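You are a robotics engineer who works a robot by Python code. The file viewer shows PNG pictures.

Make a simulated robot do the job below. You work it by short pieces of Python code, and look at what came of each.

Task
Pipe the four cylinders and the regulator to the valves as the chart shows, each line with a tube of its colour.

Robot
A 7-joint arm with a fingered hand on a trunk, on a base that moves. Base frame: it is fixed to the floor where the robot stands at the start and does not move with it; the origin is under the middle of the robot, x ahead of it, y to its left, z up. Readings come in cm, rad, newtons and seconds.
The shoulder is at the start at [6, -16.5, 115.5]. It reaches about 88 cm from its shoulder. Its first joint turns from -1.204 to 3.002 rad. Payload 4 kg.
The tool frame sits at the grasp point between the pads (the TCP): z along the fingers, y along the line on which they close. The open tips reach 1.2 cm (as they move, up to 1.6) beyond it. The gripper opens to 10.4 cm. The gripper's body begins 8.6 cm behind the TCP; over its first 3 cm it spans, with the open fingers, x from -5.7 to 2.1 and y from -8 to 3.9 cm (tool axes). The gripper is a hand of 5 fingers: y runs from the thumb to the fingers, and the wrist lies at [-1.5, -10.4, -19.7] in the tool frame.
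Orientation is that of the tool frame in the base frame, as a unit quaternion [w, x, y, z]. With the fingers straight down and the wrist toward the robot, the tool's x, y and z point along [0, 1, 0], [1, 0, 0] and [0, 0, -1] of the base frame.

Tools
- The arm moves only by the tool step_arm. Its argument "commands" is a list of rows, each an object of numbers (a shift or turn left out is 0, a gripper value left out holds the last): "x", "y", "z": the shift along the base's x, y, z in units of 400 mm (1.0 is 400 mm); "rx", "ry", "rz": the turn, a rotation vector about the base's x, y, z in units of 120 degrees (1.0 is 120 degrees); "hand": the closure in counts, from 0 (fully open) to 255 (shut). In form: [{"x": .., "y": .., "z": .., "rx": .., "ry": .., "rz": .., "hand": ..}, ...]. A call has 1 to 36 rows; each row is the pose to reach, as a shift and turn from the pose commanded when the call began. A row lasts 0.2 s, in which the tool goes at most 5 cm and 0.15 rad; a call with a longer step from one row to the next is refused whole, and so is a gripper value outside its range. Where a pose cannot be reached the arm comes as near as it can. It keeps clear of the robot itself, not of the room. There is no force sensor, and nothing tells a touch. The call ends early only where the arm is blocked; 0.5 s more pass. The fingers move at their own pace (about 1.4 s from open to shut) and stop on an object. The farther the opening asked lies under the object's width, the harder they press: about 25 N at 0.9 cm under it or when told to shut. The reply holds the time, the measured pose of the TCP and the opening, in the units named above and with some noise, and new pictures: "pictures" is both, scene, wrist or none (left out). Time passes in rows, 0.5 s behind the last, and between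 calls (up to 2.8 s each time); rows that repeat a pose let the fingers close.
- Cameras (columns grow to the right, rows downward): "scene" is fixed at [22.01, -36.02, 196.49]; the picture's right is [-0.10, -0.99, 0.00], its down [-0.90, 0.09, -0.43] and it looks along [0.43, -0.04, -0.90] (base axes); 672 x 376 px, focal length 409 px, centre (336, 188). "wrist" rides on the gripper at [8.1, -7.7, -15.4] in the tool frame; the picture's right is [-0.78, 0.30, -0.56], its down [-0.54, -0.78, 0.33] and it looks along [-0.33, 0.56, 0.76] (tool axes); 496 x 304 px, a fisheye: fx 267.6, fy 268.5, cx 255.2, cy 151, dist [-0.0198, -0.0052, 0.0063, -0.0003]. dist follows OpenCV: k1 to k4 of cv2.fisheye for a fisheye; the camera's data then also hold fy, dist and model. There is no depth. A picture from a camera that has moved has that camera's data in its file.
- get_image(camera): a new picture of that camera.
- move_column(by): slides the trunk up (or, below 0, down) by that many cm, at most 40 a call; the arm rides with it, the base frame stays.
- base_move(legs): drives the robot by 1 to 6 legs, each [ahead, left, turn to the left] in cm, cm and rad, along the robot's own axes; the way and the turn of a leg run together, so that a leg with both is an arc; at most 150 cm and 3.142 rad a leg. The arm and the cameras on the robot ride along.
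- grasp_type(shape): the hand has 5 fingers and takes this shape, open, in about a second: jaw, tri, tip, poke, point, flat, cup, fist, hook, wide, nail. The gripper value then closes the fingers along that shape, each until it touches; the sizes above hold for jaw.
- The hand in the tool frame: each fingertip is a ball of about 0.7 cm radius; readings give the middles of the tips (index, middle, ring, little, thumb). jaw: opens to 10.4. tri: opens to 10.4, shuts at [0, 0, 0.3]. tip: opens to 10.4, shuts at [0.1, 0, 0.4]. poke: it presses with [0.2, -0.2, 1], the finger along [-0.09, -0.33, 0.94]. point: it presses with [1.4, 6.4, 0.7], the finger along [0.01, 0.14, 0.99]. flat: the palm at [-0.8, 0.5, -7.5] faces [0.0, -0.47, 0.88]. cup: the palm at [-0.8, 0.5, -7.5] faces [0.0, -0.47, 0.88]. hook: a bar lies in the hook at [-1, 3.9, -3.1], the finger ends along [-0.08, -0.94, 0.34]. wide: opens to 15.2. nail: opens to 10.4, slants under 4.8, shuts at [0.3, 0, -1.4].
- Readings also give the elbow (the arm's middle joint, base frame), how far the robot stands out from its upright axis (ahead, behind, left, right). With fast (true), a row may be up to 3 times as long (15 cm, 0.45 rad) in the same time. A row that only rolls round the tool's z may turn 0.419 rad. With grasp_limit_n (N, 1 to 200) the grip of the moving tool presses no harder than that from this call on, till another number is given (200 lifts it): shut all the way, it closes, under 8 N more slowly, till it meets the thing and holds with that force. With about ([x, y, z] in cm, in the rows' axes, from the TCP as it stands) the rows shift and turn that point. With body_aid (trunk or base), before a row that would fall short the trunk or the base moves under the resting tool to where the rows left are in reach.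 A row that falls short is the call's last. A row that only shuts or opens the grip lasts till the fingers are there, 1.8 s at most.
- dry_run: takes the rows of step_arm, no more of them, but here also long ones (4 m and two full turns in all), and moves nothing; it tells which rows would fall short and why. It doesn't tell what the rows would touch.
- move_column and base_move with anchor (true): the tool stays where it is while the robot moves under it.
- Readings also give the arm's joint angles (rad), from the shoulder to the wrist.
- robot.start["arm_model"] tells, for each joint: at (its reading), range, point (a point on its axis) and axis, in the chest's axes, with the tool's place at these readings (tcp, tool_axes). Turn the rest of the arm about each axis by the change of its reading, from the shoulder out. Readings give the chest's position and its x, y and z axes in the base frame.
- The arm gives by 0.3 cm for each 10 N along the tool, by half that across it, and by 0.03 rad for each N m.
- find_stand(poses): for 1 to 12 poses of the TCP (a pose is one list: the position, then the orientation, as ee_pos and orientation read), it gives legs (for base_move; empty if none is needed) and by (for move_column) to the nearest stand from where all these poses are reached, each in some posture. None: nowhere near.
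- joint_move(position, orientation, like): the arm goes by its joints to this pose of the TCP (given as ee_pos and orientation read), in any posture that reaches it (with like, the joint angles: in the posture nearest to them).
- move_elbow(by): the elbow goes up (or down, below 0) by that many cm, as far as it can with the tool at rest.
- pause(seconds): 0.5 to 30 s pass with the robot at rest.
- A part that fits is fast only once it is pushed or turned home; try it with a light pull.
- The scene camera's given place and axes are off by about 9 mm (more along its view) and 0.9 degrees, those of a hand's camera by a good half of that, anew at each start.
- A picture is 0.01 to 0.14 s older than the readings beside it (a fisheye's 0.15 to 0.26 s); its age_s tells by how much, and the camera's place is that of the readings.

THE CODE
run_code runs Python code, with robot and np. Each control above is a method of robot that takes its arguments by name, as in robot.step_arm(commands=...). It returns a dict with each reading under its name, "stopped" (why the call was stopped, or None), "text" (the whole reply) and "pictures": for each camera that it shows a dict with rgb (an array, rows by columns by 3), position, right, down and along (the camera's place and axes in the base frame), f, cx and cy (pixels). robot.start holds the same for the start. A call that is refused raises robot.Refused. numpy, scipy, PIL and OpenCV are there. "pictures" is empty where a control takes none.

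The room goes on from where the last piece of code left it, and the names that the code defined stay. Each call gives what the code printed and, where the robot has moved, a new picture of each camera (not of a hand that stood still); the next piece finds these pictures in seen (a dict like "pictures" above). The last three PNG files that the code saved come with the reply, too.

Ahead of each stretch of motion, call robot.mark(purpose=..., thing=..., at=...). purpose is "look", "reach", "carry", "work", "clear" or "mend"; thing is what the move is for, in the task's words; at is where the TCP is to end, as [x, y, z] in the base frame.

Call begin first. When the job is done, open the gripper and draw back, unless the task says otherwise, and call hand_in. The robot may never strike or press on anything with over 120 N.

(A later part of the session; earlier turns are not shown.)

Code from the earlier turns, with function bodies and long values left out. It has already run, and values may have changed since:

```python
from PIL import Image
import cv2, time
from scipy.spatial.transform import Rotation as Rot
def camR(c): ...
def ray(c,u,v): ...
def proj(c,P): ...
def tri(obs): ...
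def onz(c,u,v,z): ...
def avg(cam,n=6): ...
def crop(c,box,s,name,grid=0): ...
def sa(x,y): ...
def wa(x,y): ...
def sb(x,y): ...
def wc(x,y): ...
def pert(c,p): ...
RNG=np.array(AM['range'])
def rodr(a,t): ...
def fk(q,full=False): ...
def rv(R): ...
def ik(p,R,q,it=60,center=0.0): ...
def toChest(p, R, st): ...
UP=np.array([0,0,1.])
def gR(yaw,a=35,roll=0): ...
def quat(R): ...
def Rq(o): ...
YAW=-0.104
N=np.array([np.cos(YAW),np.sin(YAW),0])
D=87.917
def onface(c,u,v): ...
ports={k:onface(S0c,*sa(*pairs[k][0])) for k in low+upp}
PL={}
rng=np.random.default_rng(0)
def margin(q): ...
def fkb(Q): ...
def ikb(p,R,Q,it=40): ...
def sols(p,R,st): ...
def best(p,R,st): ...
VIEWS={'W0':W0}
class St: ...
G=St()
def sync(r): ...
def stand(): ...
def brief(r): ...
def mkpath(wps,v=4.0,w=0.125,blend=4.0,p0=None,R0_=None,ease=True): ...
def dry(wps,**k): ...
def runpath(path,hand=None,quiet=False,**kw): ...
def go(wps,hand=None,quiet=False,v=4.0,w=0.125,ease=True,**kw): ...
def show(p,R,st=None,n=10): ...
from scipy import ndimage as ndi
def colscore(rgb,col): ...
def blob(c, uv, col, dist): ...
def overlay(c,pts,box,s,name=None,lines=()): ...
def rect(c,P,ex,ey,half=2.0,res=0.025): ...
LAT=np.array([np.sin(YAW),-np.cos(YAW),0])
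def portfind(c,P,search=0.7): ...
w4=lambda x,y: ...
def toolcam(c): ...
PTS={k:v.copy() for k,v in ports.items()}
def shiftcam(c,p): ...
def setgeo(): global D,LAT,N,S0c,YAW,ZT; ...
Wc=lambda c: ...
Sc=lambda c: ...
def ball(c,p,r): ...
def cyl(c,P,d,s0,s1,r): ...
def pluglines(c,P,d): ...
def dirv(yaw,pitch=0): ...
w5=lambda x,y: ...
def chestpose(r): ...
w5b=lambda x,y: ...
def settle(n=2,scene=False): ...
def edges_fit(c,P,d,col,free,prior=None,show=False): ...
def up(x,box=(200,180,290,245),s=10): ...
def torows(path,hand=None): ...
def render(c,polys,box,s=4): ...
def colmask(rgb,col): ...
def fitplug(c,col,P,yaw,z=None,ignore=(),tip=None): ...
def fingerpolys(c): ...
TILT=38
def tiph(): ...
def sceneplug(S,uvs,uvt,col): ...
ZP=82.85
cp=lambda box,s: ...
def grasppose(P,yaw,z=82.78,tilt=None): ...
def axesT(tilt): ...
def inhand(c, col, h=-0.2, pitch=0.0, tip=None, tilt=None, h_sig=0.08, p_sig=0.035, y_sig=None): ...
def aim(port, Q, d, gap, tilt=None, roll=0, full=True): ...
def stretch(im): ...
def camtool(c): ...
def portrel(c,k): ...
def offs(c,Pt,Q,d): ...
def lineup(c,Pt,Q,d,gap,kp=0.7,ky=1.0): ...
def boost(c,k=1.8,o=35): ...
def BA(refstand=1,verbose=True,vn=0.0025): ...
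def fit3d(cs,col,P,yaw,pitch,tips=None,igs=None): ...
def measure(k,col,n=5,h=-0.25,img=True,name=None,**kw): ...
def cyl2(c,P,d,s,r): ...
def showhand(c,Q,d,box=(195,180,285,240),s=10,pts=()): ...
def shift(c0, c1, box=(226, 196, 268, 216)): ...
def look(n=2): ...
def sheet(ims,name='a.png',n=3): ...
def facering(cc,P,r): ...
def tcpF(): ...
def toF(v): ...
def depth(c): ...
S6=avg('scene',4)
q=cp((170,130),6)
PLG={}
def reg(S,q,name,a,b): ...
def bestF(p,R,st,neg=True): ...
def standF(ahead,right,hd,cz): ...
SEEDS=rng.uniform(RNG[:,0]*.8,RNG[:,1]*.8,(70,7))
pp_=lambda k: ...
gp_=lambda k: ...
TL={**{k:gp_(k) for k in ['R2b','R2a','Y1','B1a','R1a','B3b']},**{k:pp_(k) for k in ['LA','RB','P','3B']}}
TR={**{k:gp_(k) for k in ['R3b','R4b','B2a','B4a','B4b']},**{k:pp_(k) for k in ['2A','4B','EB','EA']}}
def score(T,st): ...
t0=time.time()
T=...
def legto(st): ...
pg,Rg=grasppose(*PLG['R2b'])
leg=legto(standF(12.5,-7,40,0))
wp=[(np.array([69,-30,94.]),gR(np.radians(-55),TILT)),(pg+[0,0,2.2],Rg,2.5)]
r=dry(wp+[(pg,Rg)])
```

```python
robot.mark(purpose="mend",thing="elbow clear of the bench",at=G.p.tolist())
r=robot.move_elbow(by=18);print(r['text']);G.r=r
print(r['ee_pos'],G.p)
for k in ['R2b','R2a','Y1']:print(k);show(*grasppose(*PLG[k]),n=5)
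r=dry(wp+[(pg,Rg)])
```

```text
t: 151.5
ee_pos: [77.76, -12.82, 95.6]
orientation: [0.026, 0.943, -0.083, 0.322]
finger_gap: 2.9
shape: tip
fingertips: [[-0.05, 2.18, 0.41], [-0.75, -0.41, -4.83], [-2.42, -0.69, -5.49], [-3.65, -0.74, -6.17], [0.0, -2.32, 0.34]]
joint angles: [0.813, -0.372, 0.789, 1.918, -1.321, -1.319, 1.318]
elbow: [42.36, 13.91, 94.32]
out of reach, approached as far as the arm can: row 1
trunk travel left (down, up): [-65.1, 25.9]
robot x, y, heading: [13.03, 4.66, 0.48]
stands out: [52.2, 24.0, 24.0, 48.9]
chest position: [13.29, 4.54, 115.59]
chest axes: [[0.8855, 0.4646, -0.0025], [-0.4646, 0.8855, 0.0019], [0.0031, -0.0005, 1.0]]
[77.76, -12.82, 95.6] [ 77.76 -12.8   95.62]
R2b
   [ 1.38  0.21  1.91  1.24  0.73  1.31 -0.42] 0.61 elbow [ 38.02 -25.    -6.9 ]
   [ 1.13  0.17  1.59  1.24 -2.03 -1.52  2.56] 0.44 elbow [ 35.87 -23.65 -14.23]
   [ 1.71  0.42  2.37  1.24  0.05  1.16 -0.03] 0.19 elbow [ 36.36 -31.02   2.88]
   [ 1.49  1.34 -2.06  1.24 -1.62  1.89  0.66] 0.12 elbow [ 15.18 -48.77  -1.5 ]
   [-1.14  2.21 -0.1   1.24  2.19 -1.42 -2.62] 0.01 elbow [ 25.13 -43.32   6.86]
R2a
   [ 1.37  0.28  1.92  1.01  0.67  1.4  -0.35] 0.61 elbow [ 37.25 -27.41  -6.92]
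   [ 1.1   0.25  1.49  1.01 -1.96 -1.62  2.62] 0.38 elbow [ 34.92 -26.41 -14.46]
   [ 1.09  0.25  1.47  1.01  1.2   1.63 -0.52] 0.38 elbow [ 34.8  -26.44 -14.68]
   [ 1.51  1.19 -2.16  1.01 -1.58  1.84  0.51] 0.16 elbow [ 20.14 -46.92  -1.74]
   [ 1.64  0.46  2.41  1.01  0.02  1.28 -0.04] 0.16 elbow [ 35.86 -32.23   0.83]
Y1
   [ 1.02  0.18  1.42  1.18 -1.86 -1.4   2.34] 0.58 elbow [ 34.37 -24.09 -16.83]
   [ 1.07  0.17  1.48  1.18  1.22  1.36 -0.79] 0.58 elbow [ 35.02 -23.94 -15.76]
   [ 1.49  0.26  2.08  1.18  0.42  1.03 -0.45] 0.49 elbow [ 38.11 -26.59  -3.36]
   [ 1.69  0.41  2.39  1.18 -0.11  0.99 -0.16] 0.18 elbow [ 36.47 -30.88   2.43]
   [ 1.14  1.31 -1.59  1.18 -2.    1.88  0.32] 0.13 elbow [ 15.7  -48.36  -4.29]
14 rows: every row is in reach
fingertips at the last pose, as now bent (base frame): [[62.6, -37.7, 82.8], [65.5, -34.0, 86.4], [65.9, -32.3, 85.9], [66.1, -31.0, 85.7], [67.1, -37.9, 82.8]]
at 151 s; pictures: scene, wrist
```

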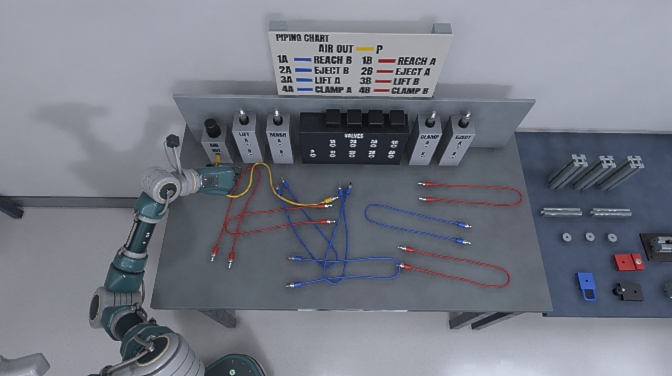

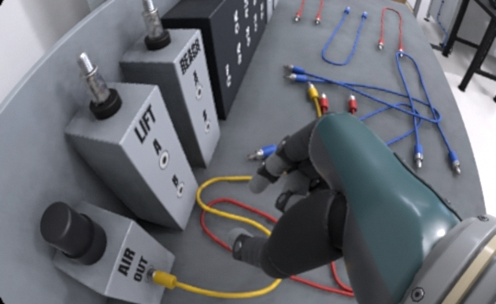

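```python
robot.mark(purpose="reach",thing="red tube for 1B to REACH A, first end",at=pg.tolist())
r=robot.move_column(by=8);sync(r);brief(r)
def brief(r):
    print('t',r['t'],'pos',r['ee_pos'],'gap',r['finger_gap'],'stopped',r['stopped'],'q',r['joint angles'],'elbow',r['elbow'],'chestz',r['chest position'][2])
wp=[(pg+[2,4,8],gR(np.radians(-75),TILT)),(pg+[0,0,2.2],Rg,2.5)]
r=dry(wp+[(pg,Rg)])
def hover(name,n=2,img=True):
    c=settle(n);G.c=c;cc=Wc(c);P,yw=PLG[name];G.col=name[0]
    P2,yw2=fitplug(cc,name[0],P,yw,ZP,ignore=fingerpolys(cc));print(name,'moved estimate by',P2-P,round(np.degrees(yw2-yw),1));PLG[name]=(P2,yw2)
    im=np.array(overlay(boost(cc,1.3,15),[],(180,150,320,270),6,None,pluglines(cc,P2,dirv(yw2))))
    if img:Image.fromarray(im).save('a.png')
    return im
ZP=83.0
if 'every row' in r['text']:
    go(wp,hand=182);hover('R2b')
```

```text
t 153.0 pos [77.86, -12.88, 103.54] gap 2.9 stopped None q [0.813, -0.375, 0.792, 1.916, -1.325, -1.312, 1.319] base [13.03, 4.66, 0.48] chestz 123.6
15 rows: every row is in reach
fingertips at the last pose, as now bent (base frame): [[62.5, -37.6, 82.9], [65.4, -33.9, 86.5], [65.8, -32.2, 86.0], [66.0, -30.9, 85.8], [67.0, -37.8, 82.9]]
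t 156.3 pos [64.81, -37.38, 85.56] gap 2.9 stopped None q [0.695, 0.246, 1.138, 1.147, -1.415, -1.862, 2.611] elbow [50.11, -6.22, 99.07] chestz 123.47
  err [0.18 0.18 0.32] 0.003
R2b moved estimate by [ 0.1  -0.12  0.15] 0.7
at 157 s; pictures: scene, wrist, a.png
```

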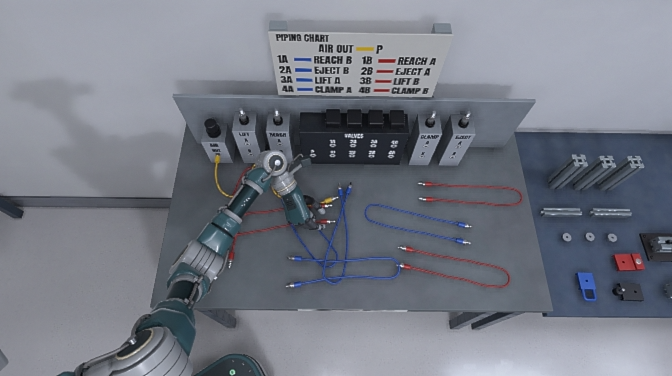

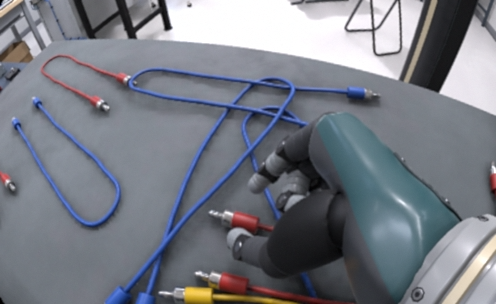

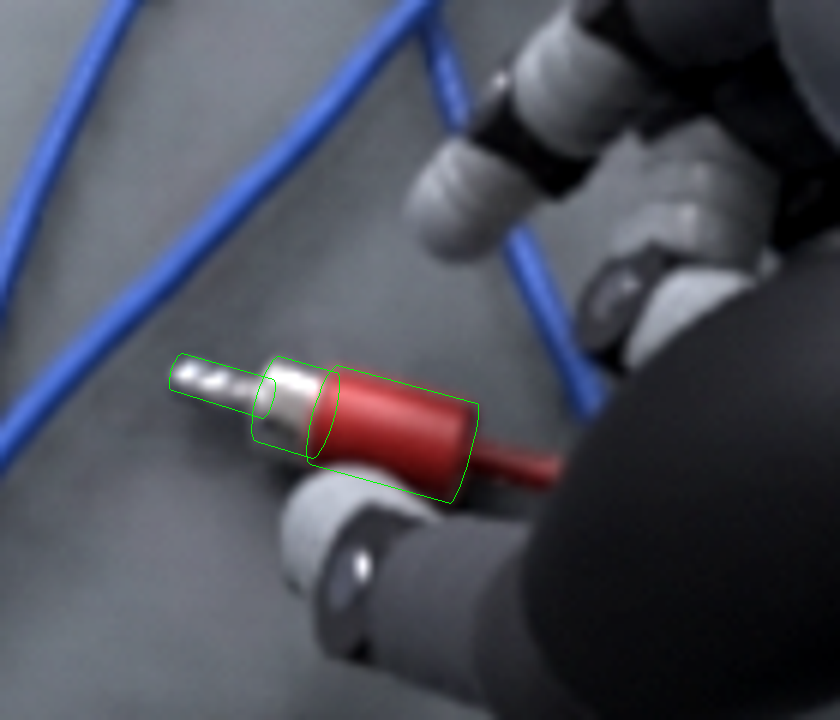

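```python
SPH=[([-1.5,-10.4,-19.7],5.0),([-1.5,-7.1,-15.3],4.2),([8.1,-7.7,-15.4],2.3),([4.5,-8,-15.4],1.5),([-1.5,-1,-10],4.0),([-1.5,2,-7],3.6),([-4,2,-4.5],1.5),([0.5,-3,-7],2.2),([0,0,0],1.0)]
def clearance(p,R):
    # least distance of the hand and wrist from the blocks and back panel (simple boxes)
    out=99
    for c_,r_ in SPH:
        w=p+R@np.array(c_);a=D-w@N;z=w[2]
        for front,top in((0,100.8),(-1.5,107),(-6.5,135)):
            da=a-front;dz=z-top;out=min(out,(np.hypot(max(da,0),max(dz,0)) if (da>0 or dz>0) else max(da,dz))-r_)
    return out
def check(wps,**k):
    path=mkpath(wps,**k);cl=min(clearance(*a) for a in path);r=dry(wps,**k) if False else robot.dry_run(commands=torows(path if len(path)<=36 else [path[int(round(i))] for i in np.linspace(0,len(path)-1,36)]))
    ok='every row' in r['text'];print(len(path),'rows, clearance',round(cl,1),r['text'].split('\n')[0]);return ok and cl>0.3
def rebase():
    e=np.array(G.r['ee_pos'])-G.p;G.p=G.p+e*0.8;er=rv(Rq(G.r['orientation'])@G.R.T);G.R=Rot.from_rotvec(er*0.6).as_matrix()@G.R
def grab(name,z=82.78,force=6):
    rebase();pg,Rg=grasppose(*PLG[name],z=z)
    go([(pg,Rg)],v=1.0,quiet=True);print('down: err',np.array(G.r['ee_pos'])-G.p,'tip heights',tiph())
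    G.r=robot.step_arm(commands=torows([(G.p,G.R)]*4,[255]*4),grasp_limit_n=force)
    c=settle(2);G.c=G.c0=c;G.ongrab=dict(r=G.r,tiph=tiph());print('closed: gap',G.r['finger_gap'],G.r['fingertips'][0],G.r['fingertips'][4],tiph())
    G.Q,G.d=inhand(c,G.col,h=-0.3)
    return showhand(boost(c,1.3,15),G.Q,G.d,(195,175,285,240),8)
print(clearance(*grasppose(*PLG['R2b'])),clearance(*grasppose(*PLG['R2a'])),clearance(*grasppose(*PLG['Y1'])),clearance(ports['1B']-1.8*N,gR(YAW,TILT)))
Image.fromarray(grab('R2b')).save('a.png')
```

```text
4.984666562189162 0.6989613427160748 3.4130072795707775 0.796188959344704
down: err [-0.02 -0.05  0.2 ] tip heights [82.88, 83.04]
closed: gap 0.75 [0.09, 0.92, 0.42] [0.2, -1.45, 0.33] [82.86, 83.01]
in hand fwd,right,up [ 0.22 -0.19 -0.33] yaw,pitch deg [-0.41  0.66] cost 7.1
at 160 s; pictures: scene, wrist, a.png
```

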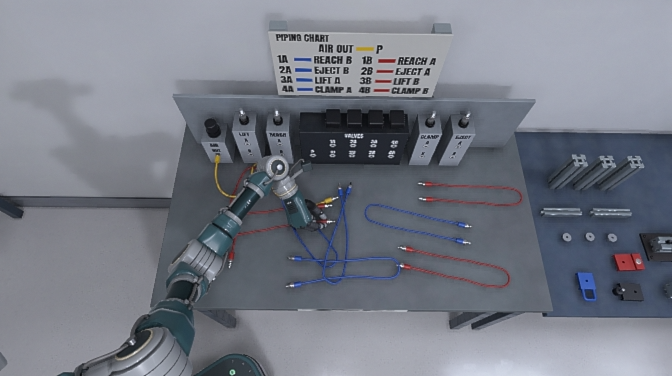

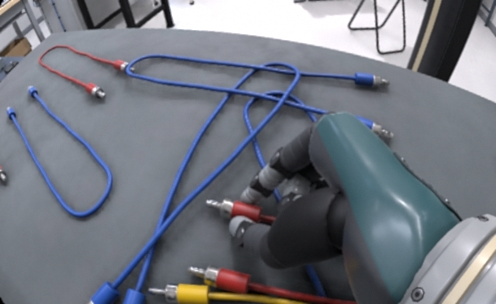

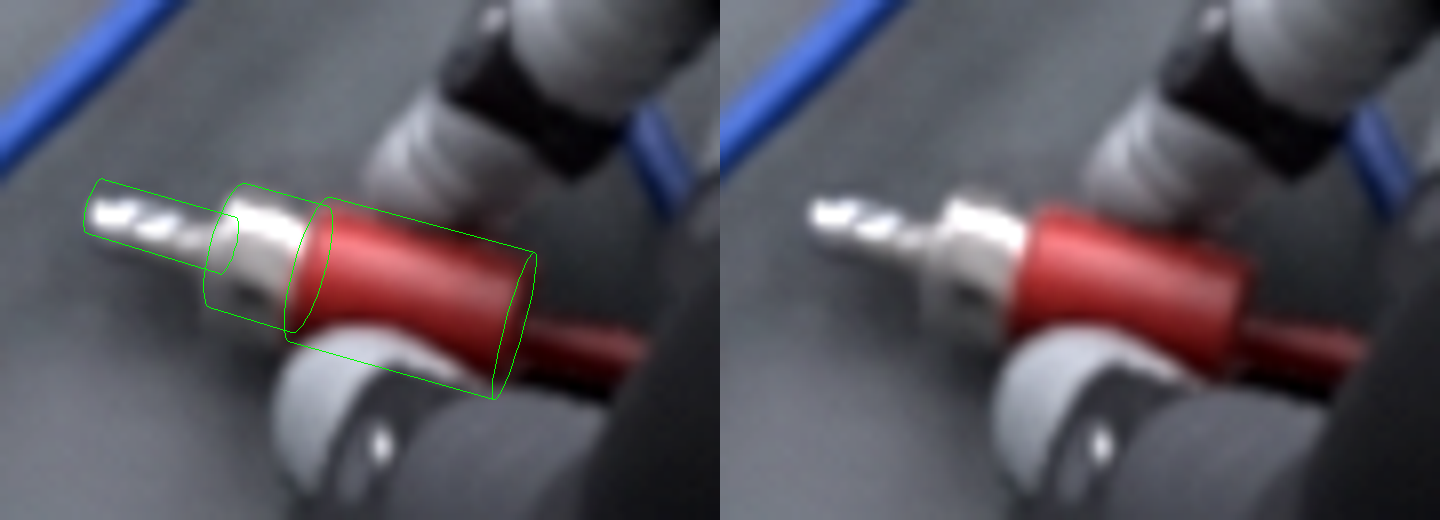

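```python
def carry(k,via,gap=1.2,lift=3,v=3,w=0.11):
    G.k=k;pp,Rp=aim(ports[k],G.Q,G.d,gap)
    wp=[(G.p+[0,0,lift],G.R,1.3)]+via+[(pp-2.5*N+[0,0,0.8],Rp,v),(pp,Rp,1.2)]
    if not check(wp+[(pp+(gap+1.4)*N,Rp)],v=v,w=w):return False
    if not go(wp,v=v,w=w):return False
    return measure(k,G.col,3,h=-0.3) is not None
robot.mark(purpose="carry",thing="red tube, first end, to port 1B",at=(ports['1B']-2*N).tolist())
carry('1B',[(np.array([69,-39,91.]),gR(np.radians(-55),TILT))])
```

```text
21 rows, clearance 0.9 every row is in reach
t 164.5 pos [79.63, -42.09, 87.68] gap 0.48 stopped None q [0.438, 0.265, 1.119, 1.471, -0.543, -1.031, 1.206] elbow [43.62, -9.81, 94.62] chestz 123.67
  err [-0.06 -0.15 -0.26] 0.001
gap 0.48 tips [0.11, 0.97, 0.48] [0.16, -1.38, 0.33] tcp err (ahead,right,up) [-0.06  0.18 -0.25]
in hand fwd,right,up [ 0.2  -0.42 -0.34] yaw,pitch deg [2.41 2.8 ] cost 10.2
port 1B score 51 px off [ 0.07 -1.43]
tip->port: ahead,right,up [ 1.36 -0.1   0.04]  axis yaw(right),pitch deg [2.99 2.14]
at 165 s; pictures: scene, wrist, a.png
```

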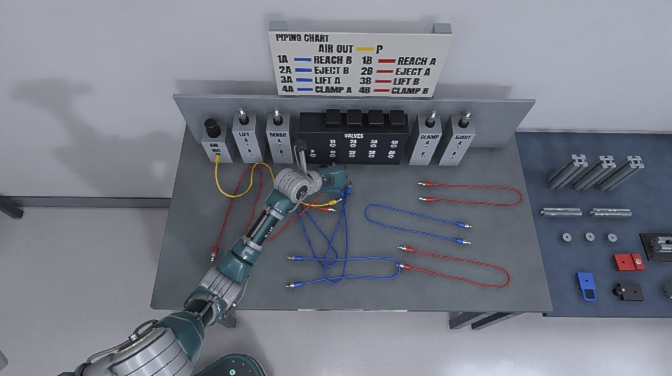

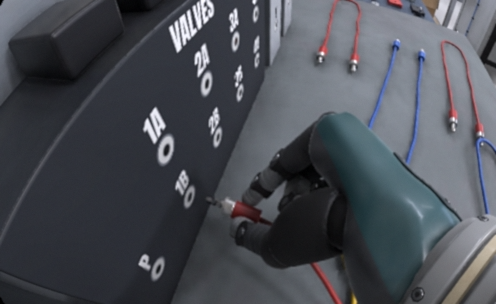

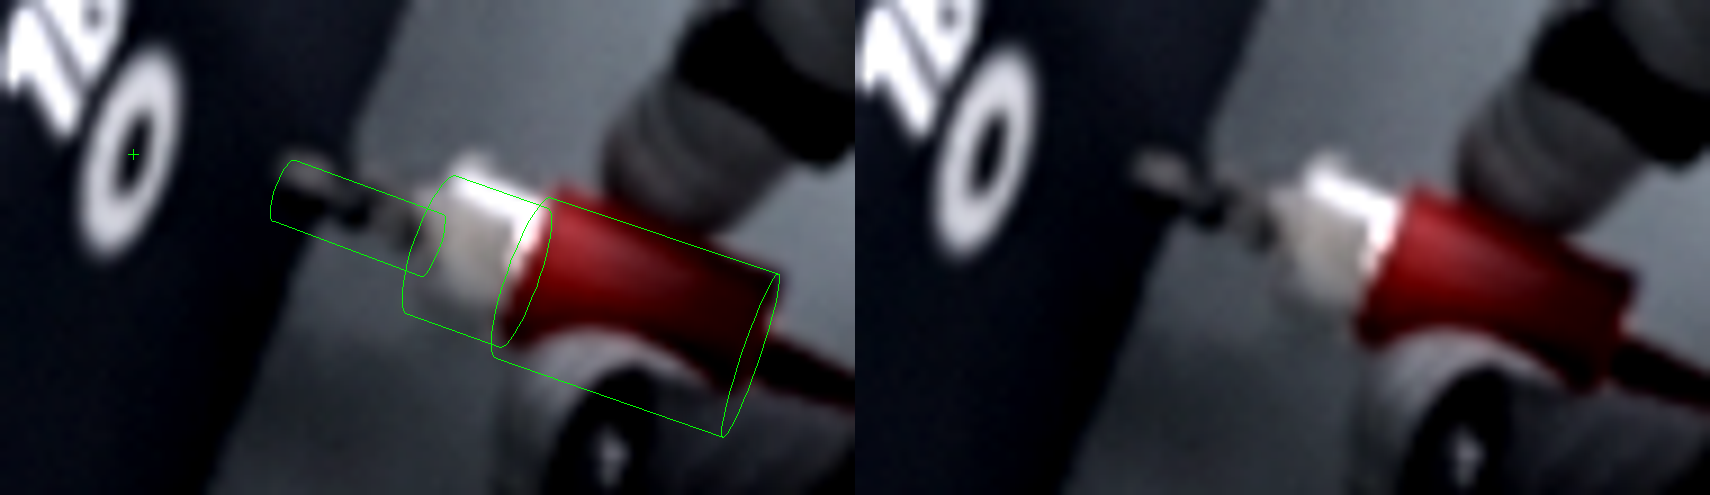

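```python
PG=[(-0.97,0.97,0.69),(0.97,1.75,0.66),(1.75,3.07,0.27)]
def feed(dl=0,du=0,kp=0.5,ky=1.0,d1=0.3,d2=0.35):
    robot.mark(purpose="work",thing=f"tube end into port {G.k}",at=(ports[G.k]-1.9*N).tolist())
    c0=G.c0=G.c;p1,R1=lineup(G.c,G.Pt,G.Q,G.d,0.35,kp=kp,ky=ky);p1=p1+dl*LAT+du*UP
    go([(p1,R1,0.6),(p1+(0.35+d1)*N,R1,0.25)],w=0.04,quiet=True)
    ims=[look()];s=shift(c0,G.c);print(' shift',s,tcpF())
    ok=s[0]<1.6 and abs(s[1])<1.5 and abs(s[2])<7
    if ok and d2:
        go([(G.p+d2*N,G.R)],v=0.2,quiet=True,ease=False);ims.append(look());s=shift(c0,G.c);print(' shift',s,tcpF())
    return ok,ims
ok,ims=feed(dl=-0.05);sheet(ims)
```

```text
tip->port: ahead,right,up [ 1.41 -0.1   0.05]  axis yaw(right),pitch deg [2.99 2.14]
gap 0.47 tips [0.11, 0.97, 0.48] [0.16, -1.38, 0.33] tcp err [-0.1   0.02 -0.19] tcp to face 2.9
 shift [ 0.37  0.13 -1.27] [-2.9   0.23  0.25]
gap 0.63 tips [0.11, 0.97, 0.48] [0.1, -1.3, 0.34] tcp err [-0.27  0.09 -0.28] tcp to face 2.72
 shift [ 2.45 -0.2   0.45] [-2.73  0.3   0.16]
at 169 s; pictures: scene, wrist, a.png
```

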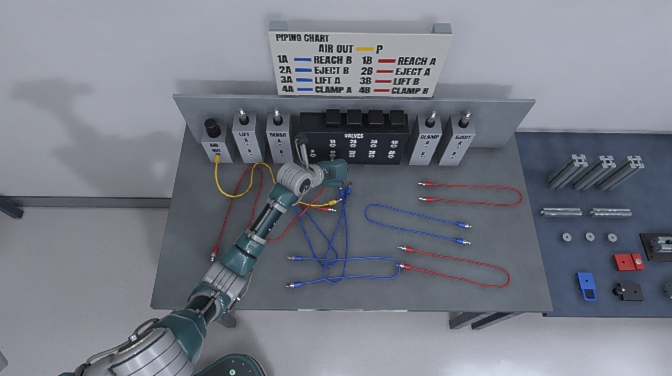

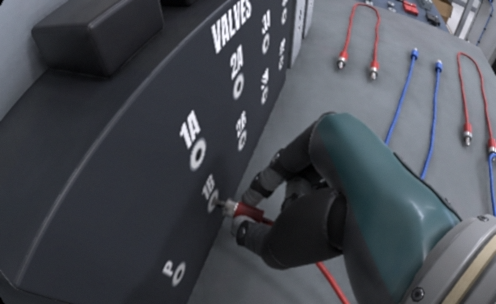

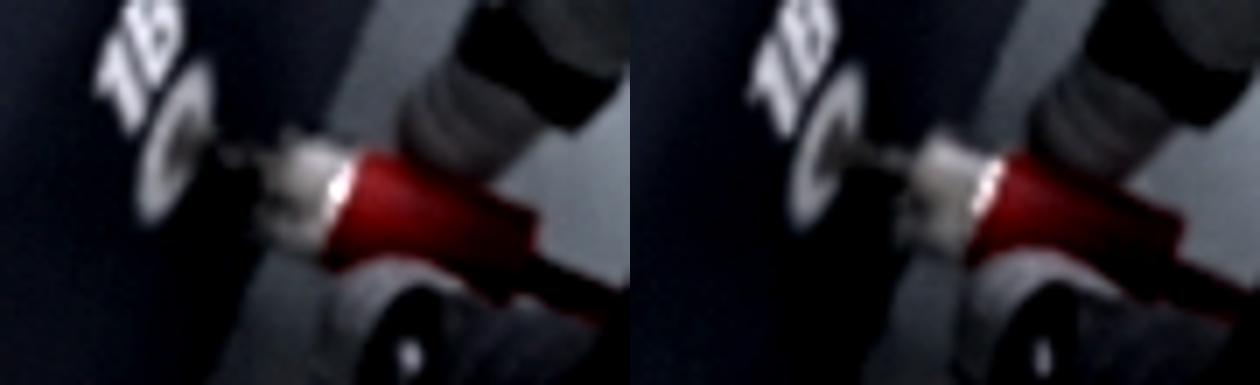

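```python
def ringfit(c,k):
    # centre of the port's ring from its uncovered outline
    cc=Wc(c);g=c['rgb'].astype(np.float32).mean(2);gx=cv2.Sobel(cv2.GaussianBlur(g,(0,0),.6),-1,1,0);gy=cv2.Sobel(cv2.GaussianBlur(g,(0,0),.6),-1,0,1)
    t=np.linspace(-0.35*np.pi,1.15*np.pi,50);ring=lambda r:proj(cc,ports[k]+r*(np.cos(t)[:,None]*LAT+np.sin(t)[:,None]*UP))
    a,b=ring(0.62),ring(0.97);best=None
    for dx in np.arange(-3.5,3.51,.2):
        for dy in np.arange(-3.5,3.51,.2):
            f=lambda u:ndi.map_coordinates(g,[u[:,1]+dy,u[:,0]+dx],order=1)
            s=np.minimum(f(a)-f(b),60).mean()
            if best is None or s>best[0]:best=(s,dx,dy)
    return np.array(best[1:])
def axisview(c,k,Q=None,d=None,box=(190,180,280,235),s=10):
    cc=Wc(c);o=ringfit(c,k);print('ring off',o)
    L=[facering(cc,ports[k],.88)+o,facering(cc,ports[k],.33)+o]+[proj(cc,ports[k]-np.linspace(0,4.5,8)[:,None]*N)+o]
    if Q is not None:
        tc=Wc(toolcam(c));L+=[proj(tc,Q+np.array([-1,3.07])[:,None]*d)]+pluglines(tc,Q,d)[:2]
    g=dict(c);g['rgb']=(255*(c['rgb']/255.)**0.6).astype(np.uint8);g=boost(g,1.5,50)
    return np.hstack([overlay(g,[],box,s,None,L),crop(g,box,s,None)])
c=avg('wrist',6);Q,d=inhand(c,'R',h=-0.3)
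Image.fromarray(np.vstack([axisview(c,'1B',Q,d),axisview(VIEWS['Wseat'],'AIR')])).save('a.png')
```

```text
in hand fwd,right,up [ 0.1  -0.37 -0.33] yaw,pitch deg [-24.8    0.08] cost 13.7
ring off [-0.3 -1.9]
ring off [3.5 3.5]
at 169 s; pictures: a.png
```

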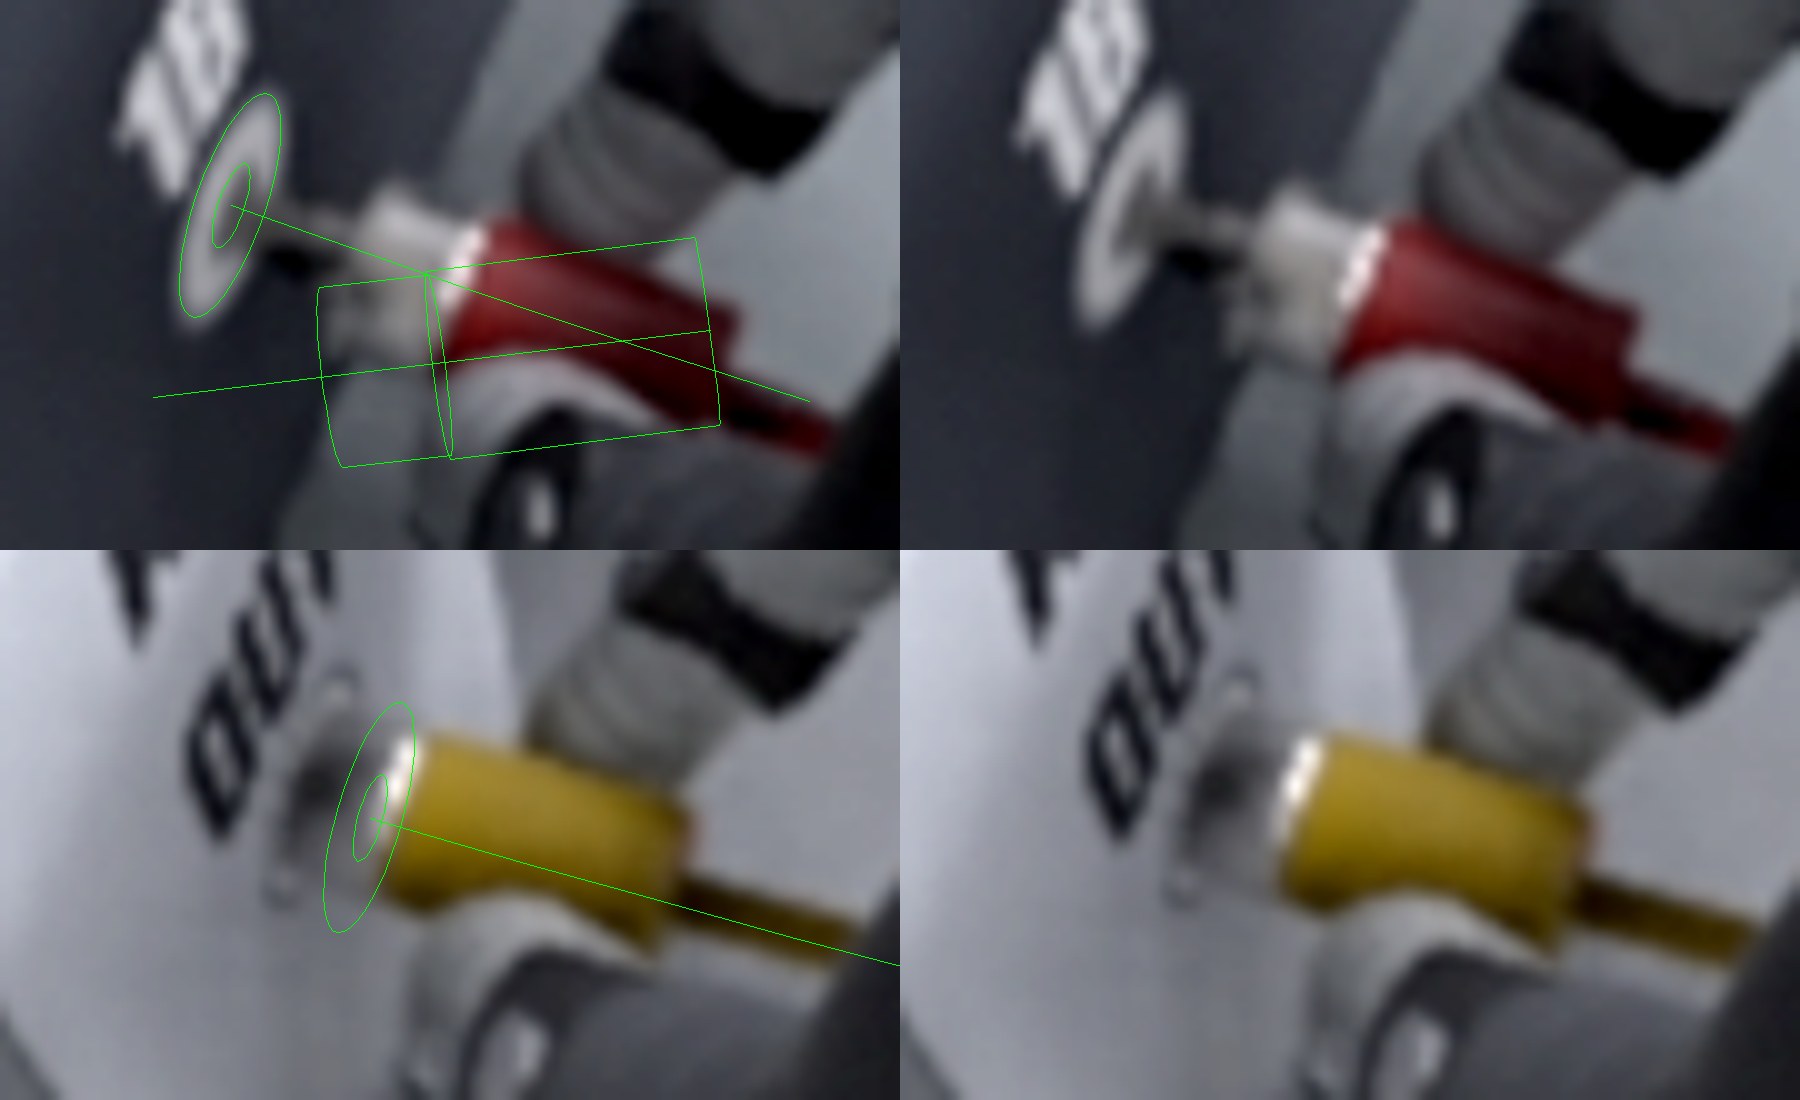

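```python
ims=[]
for i,dv in enumerate([0.15*UP+0.05*LAT,0.15*N,0.15*N]):
    go([(G.p+dv,G.R)],v=0.2,quiet=True,ease=False);ims.append(look());s=shift(G.c0,G.c);print(' shift',s,tcpF(),'depth',round(3.27+tcpF()[0]-s[0]/14,2))
    if s[0]>3.6 or abs(s[1])>1.5:break
sheet(ims)
```

```text
gap 0.58 tips [0.07, 0.83, 0.48] [0.1, -1.3, 0.34] tcp err [-0.21  0.03 -0.36] tcp to face 2.66
 shift [ 2.27 -0.14  0.04] [-2.67  0.29  0.23] depth 0.44
gap 0.51 tips [0.07, 0.83, 0.48] [0.14, -1.29, 0.31] tcp err [-0.29  0.02 -0.34] tcp to face 2.59
 shift [4.55 0.13 6.89] [-2.6   0.28  0.25] depth 0.35
at 172 s; pictures: scene, wrist, a.png
```

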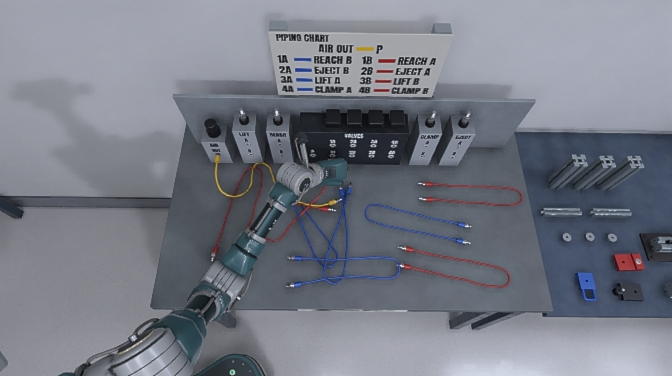

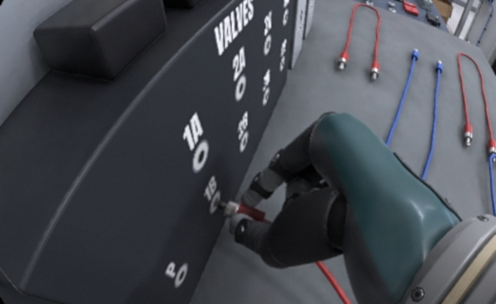

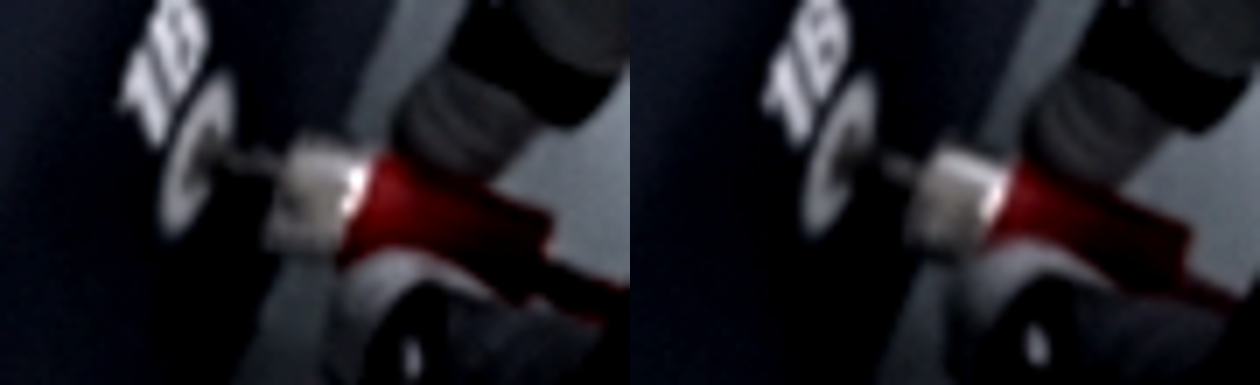

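```python
def look(n=3,s=7):
    c=settle(n);G.c=c
    print('gap',G.r['finger_gap'],'tips',G.r['fingertips'][0],G.r['fingertips'][4],'tcp err',np.array([N,LAT,UP])@(np.array(G.r['ee_pos'])-G.p))
    return np.array(crop(gam(c),(185,180,275,235),s,None))
def gam(c):
    g=dict(c);g['rgb']=(255*(c['rgb']/255.)**0.6).astype(np.uint8);return boost(g,1.5,50)
go([(G.p-0.25*N+0.5*UP,G.R)],v=0.25,quiet=True,ease=False);im=look(5,10);print(shift(G.c0,G.c),tcpF())
Image.fromarray(np.hstack([crop(gam(G.c0),(185,180,275,235),10,None),im])).save('a.png')
```

```text
gap 0.0 tips [0.18, 0.11, 0.3] [-0.03, -0.83, 0.31] tcp err [-0.2  -0.02 -0.19]
[-11.19   5.9   34.66] [-2.75  0.24  0.9 ]
at 175 s; pictures: scene, wrist, a.png
```

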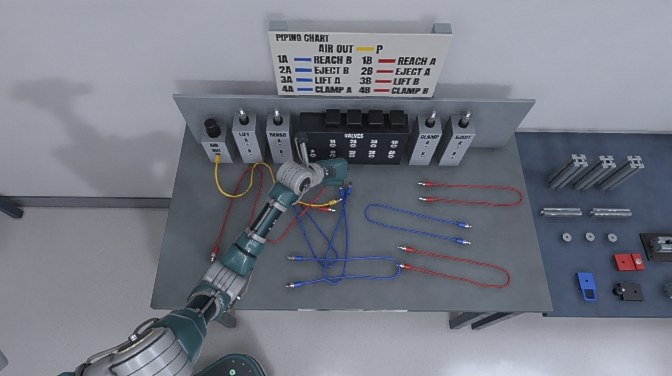

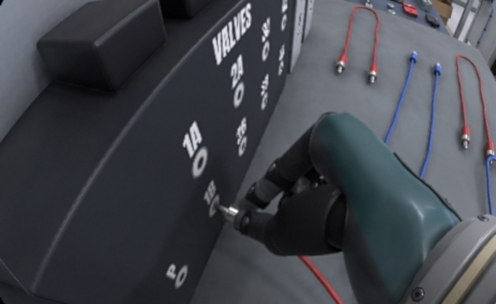

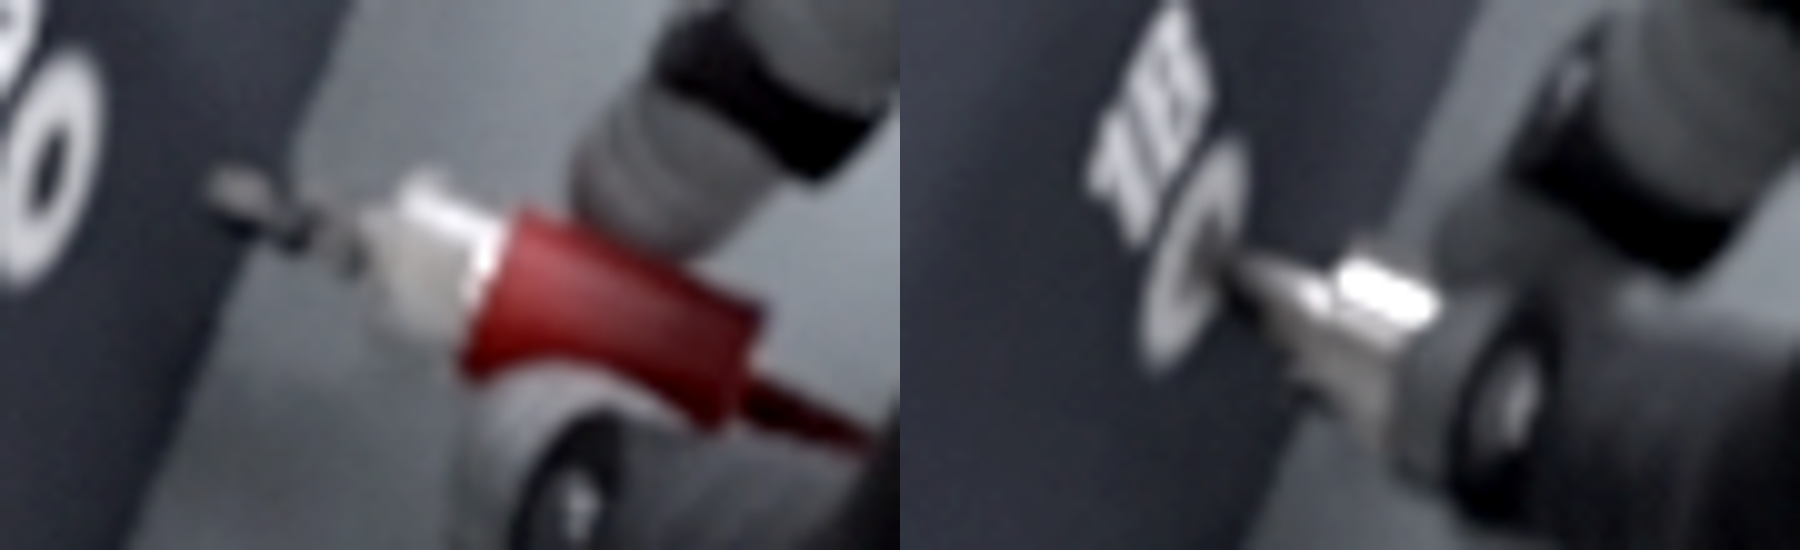

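```python
robot.mark(purpose="mend",thing="red plug hanging in port 1B, grip it at its axis",at=(G.p-[0,0,1.2]).tolist())
G.r=robot.step_arm(commands=torows([(G.p,G.R)],[182]))
look(6);c=G.c;print(tcpF())
S7=avg('scene',5)
Image.fromarray(np.hstack([crop(gam(c),(195,175,300,255),10,None),crop(S7,(300,140,380,220),10,None)])).save('a.png')
```

```text
gap 2.97 tips [0.0, 2.16, 0.37] [-0.04, -2.3, 0.31] tcp err [-0.19 -0.03 -0.2 ]
[-2.74  0.23  0.89]
at 178 s; pictures: scene, wrist, a.png
```

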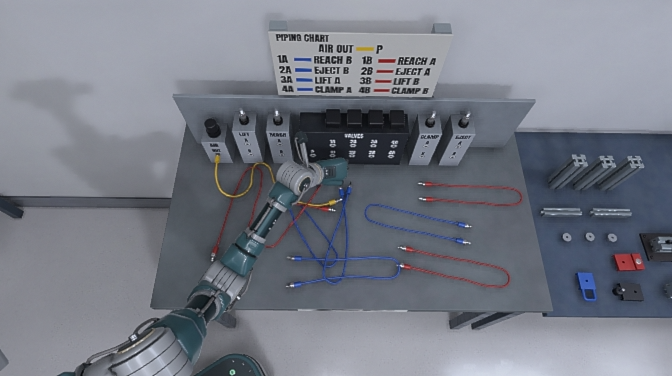

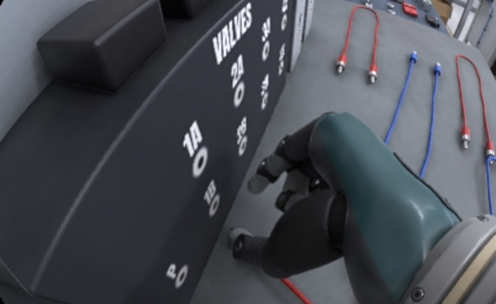

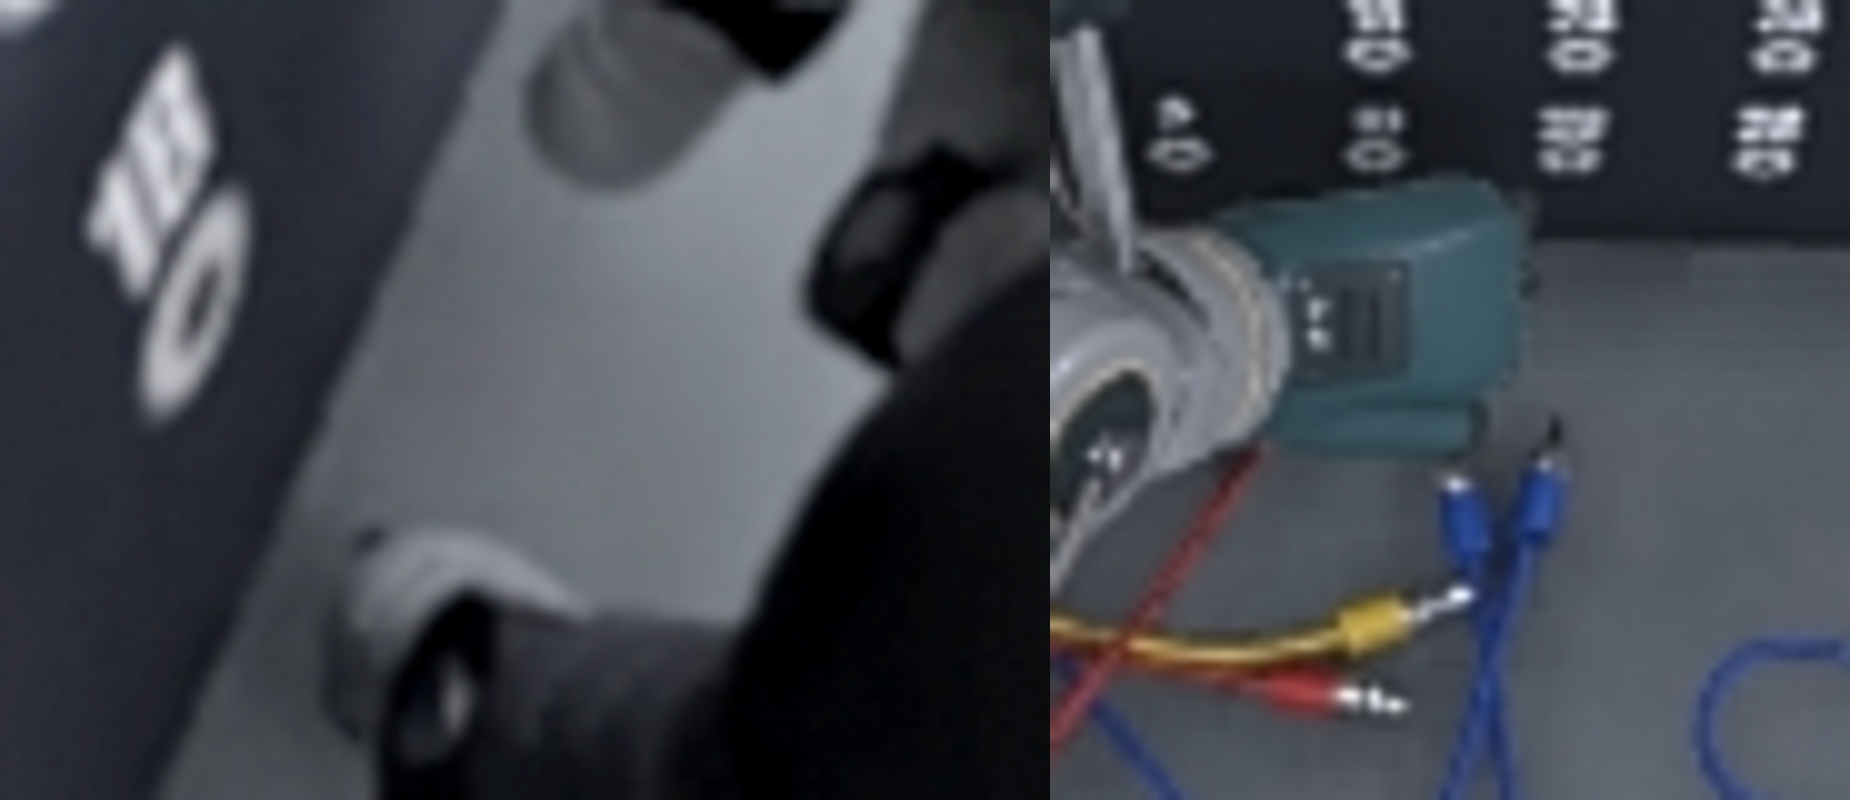

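```python
PLG['R2b']=(ports['1B']-5.5*N-1.5*LAT,YAW-0.6);PLG['R2b'][0][2]=ZP
robot.mark(purpose="mend",thing="red plug that fell from port 1B",at=PLG['R2b'][0].tolist())
rebase()
wp=[(G.p-4*N+[0,0,-1],gR(YAW-0.4,TILT))]
if check(wp):
    go(wp,v=2);c=settle(3);G.c=c;overlay(gam(Wc(c)),[proj(Wc(c),PLG['R2b'][0])],(130,130,330,304),5,'a.png')
```

```text
6 rows, clearance 2.0 every row is in reach
t 179.5 pos [77.54, -41.92, 87.41] gap 2.97 stopped None q [0.559, 0.199, 1.117, 1.414, -0.997, -1.121, 1.651] elbow [46.12, -6.32, 96.28] chestz 123.7
  err [ 0.01 -0.15 -0.13] 0.002
at 180 s; pictures: scene, wrist, a.png
```

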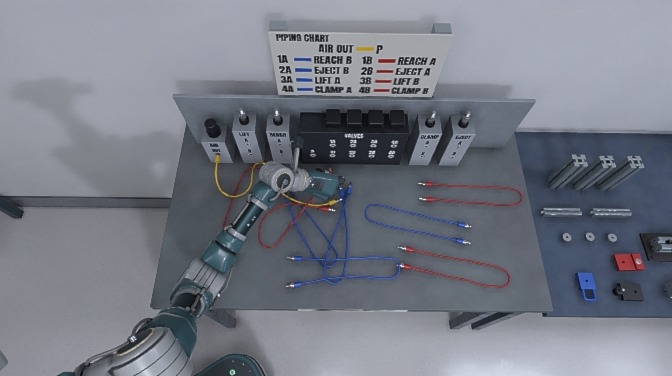

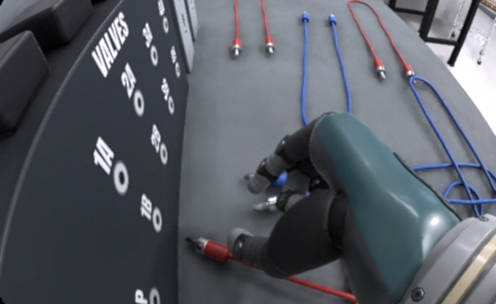

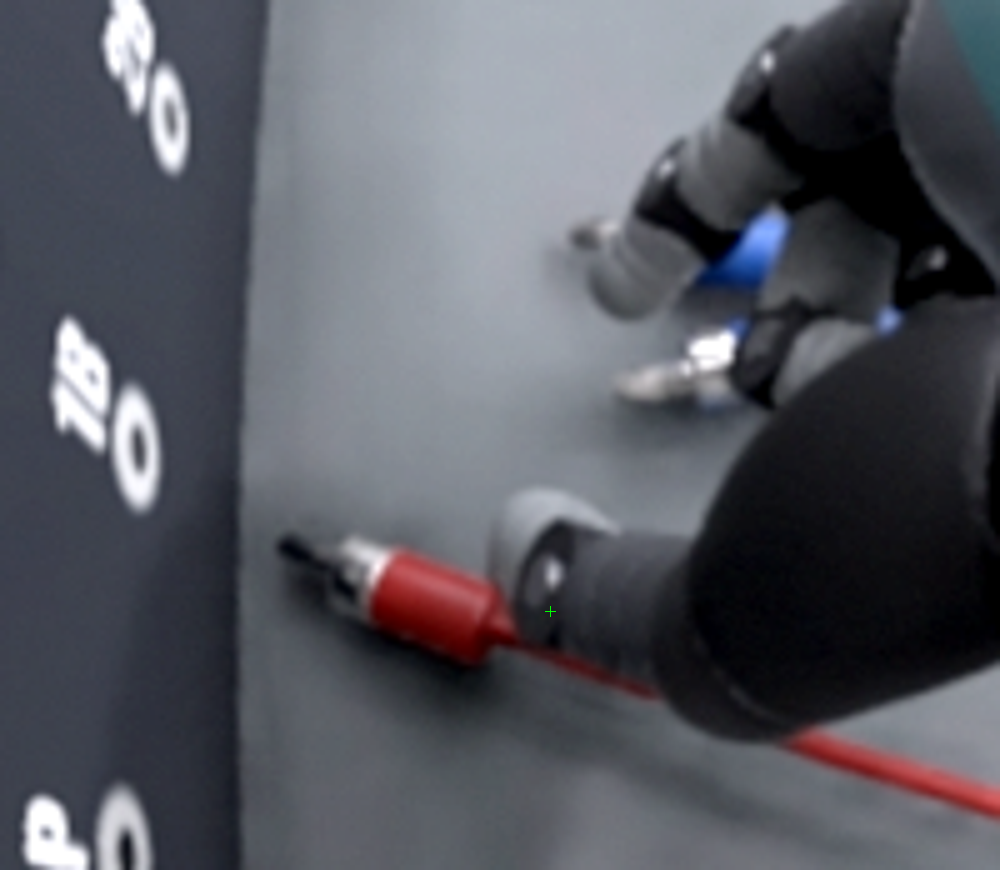

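```python
cc=Wc(G.c);q=cp((130,130),5);P=onz(cc,*q(437,606),ZP);Tt=onz(cc,*q(280,543),ZP);yw=np.arctan2(*(Tt-P)[[1,0]]);print(P,np.degrees(yw),np.linalg.norm(Tt-P),D-P@N)
PLG['R2b']=(P,yw)
for t in (38,42,46):print(t,clearance(*grasppose(P,yw,tilt=t)))
for k in ['1A','1B','2A','2B','3A','3B']:
    uv,sc,dd=portfind(cc,ports[k],0.5);print(k,round(sc),np.array(dd),uv-proj(cc,ports[k]))
```

```text
[ 80.78 -40.6   83.  ] -31.074039064926666 3.065203730512285 3.5795740088174455
38 1.030895270386833
42 2.118474699935132
46 2.8687130539603345
1A 90 [-0.05 -0.15] [-1.29 -0.63]
1B 64 [-0.05 -0.23] [-1.12 -0.54]
2A 76 [-0.12 -0.18] [-1.19 -0.58]
2B 50 [-0.12 -0.25] [-1.05 -0.54]
3A 57 [-0.2  -0.18] [-0.98 -0.4 ]
3B 36 [-0.2  -0.28] [-0.96 -0.6 ]
at 180 s; pictures: none, as the robot has not moved
```

```python
def colmask(rgb,col):
    a=rgb.astype(float)
    return colscore(rgb,col)/(a.mean(2)+(25 if col=='Y' else 45))
pg,Rg=grasppose(*PLG['R2b'])
wp=[(pg+[0,0,2.2],Rg,2)]
if check(wp+[(pg,Rg)]):
    go(wp,v=2);i1=hover('R2b');i2=grab('R2b',force=7)
    Image.fromarray(i1).save('a.png');Image.fromarray(i2).save('b.png')
```

```text
5 rows, clearance 1.0 every row is in reach
t 181.1 pos [80.67, -40.75, 85.19] gap 2.97 stopped None q [0.611, 0.239, 1.079, 1.22, -1.105, -1.105, 1.84] elbow [47.74, -6.8, 97.29] chestz 123.7
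  err [ 0.15 -0.18 -0.05] 0.007
R2b moved estimate by [-0.13  0.08  0.  ] -0.1
down: err [-0.12  0.13  0.21] tip heights [82.96, 82.98]
closed: gap 0.7 [0.14, 0.94, 0.39] [0.14, -1.26, 0.26] [82.99, 83.09]
in hand fwd,right,up [ 0.53 -0.11 -0.33] yaw,pitch deg [0.56 0.41] cost 5.7
at 185 s; pictures: scene, wrist, a.png, b.png
```

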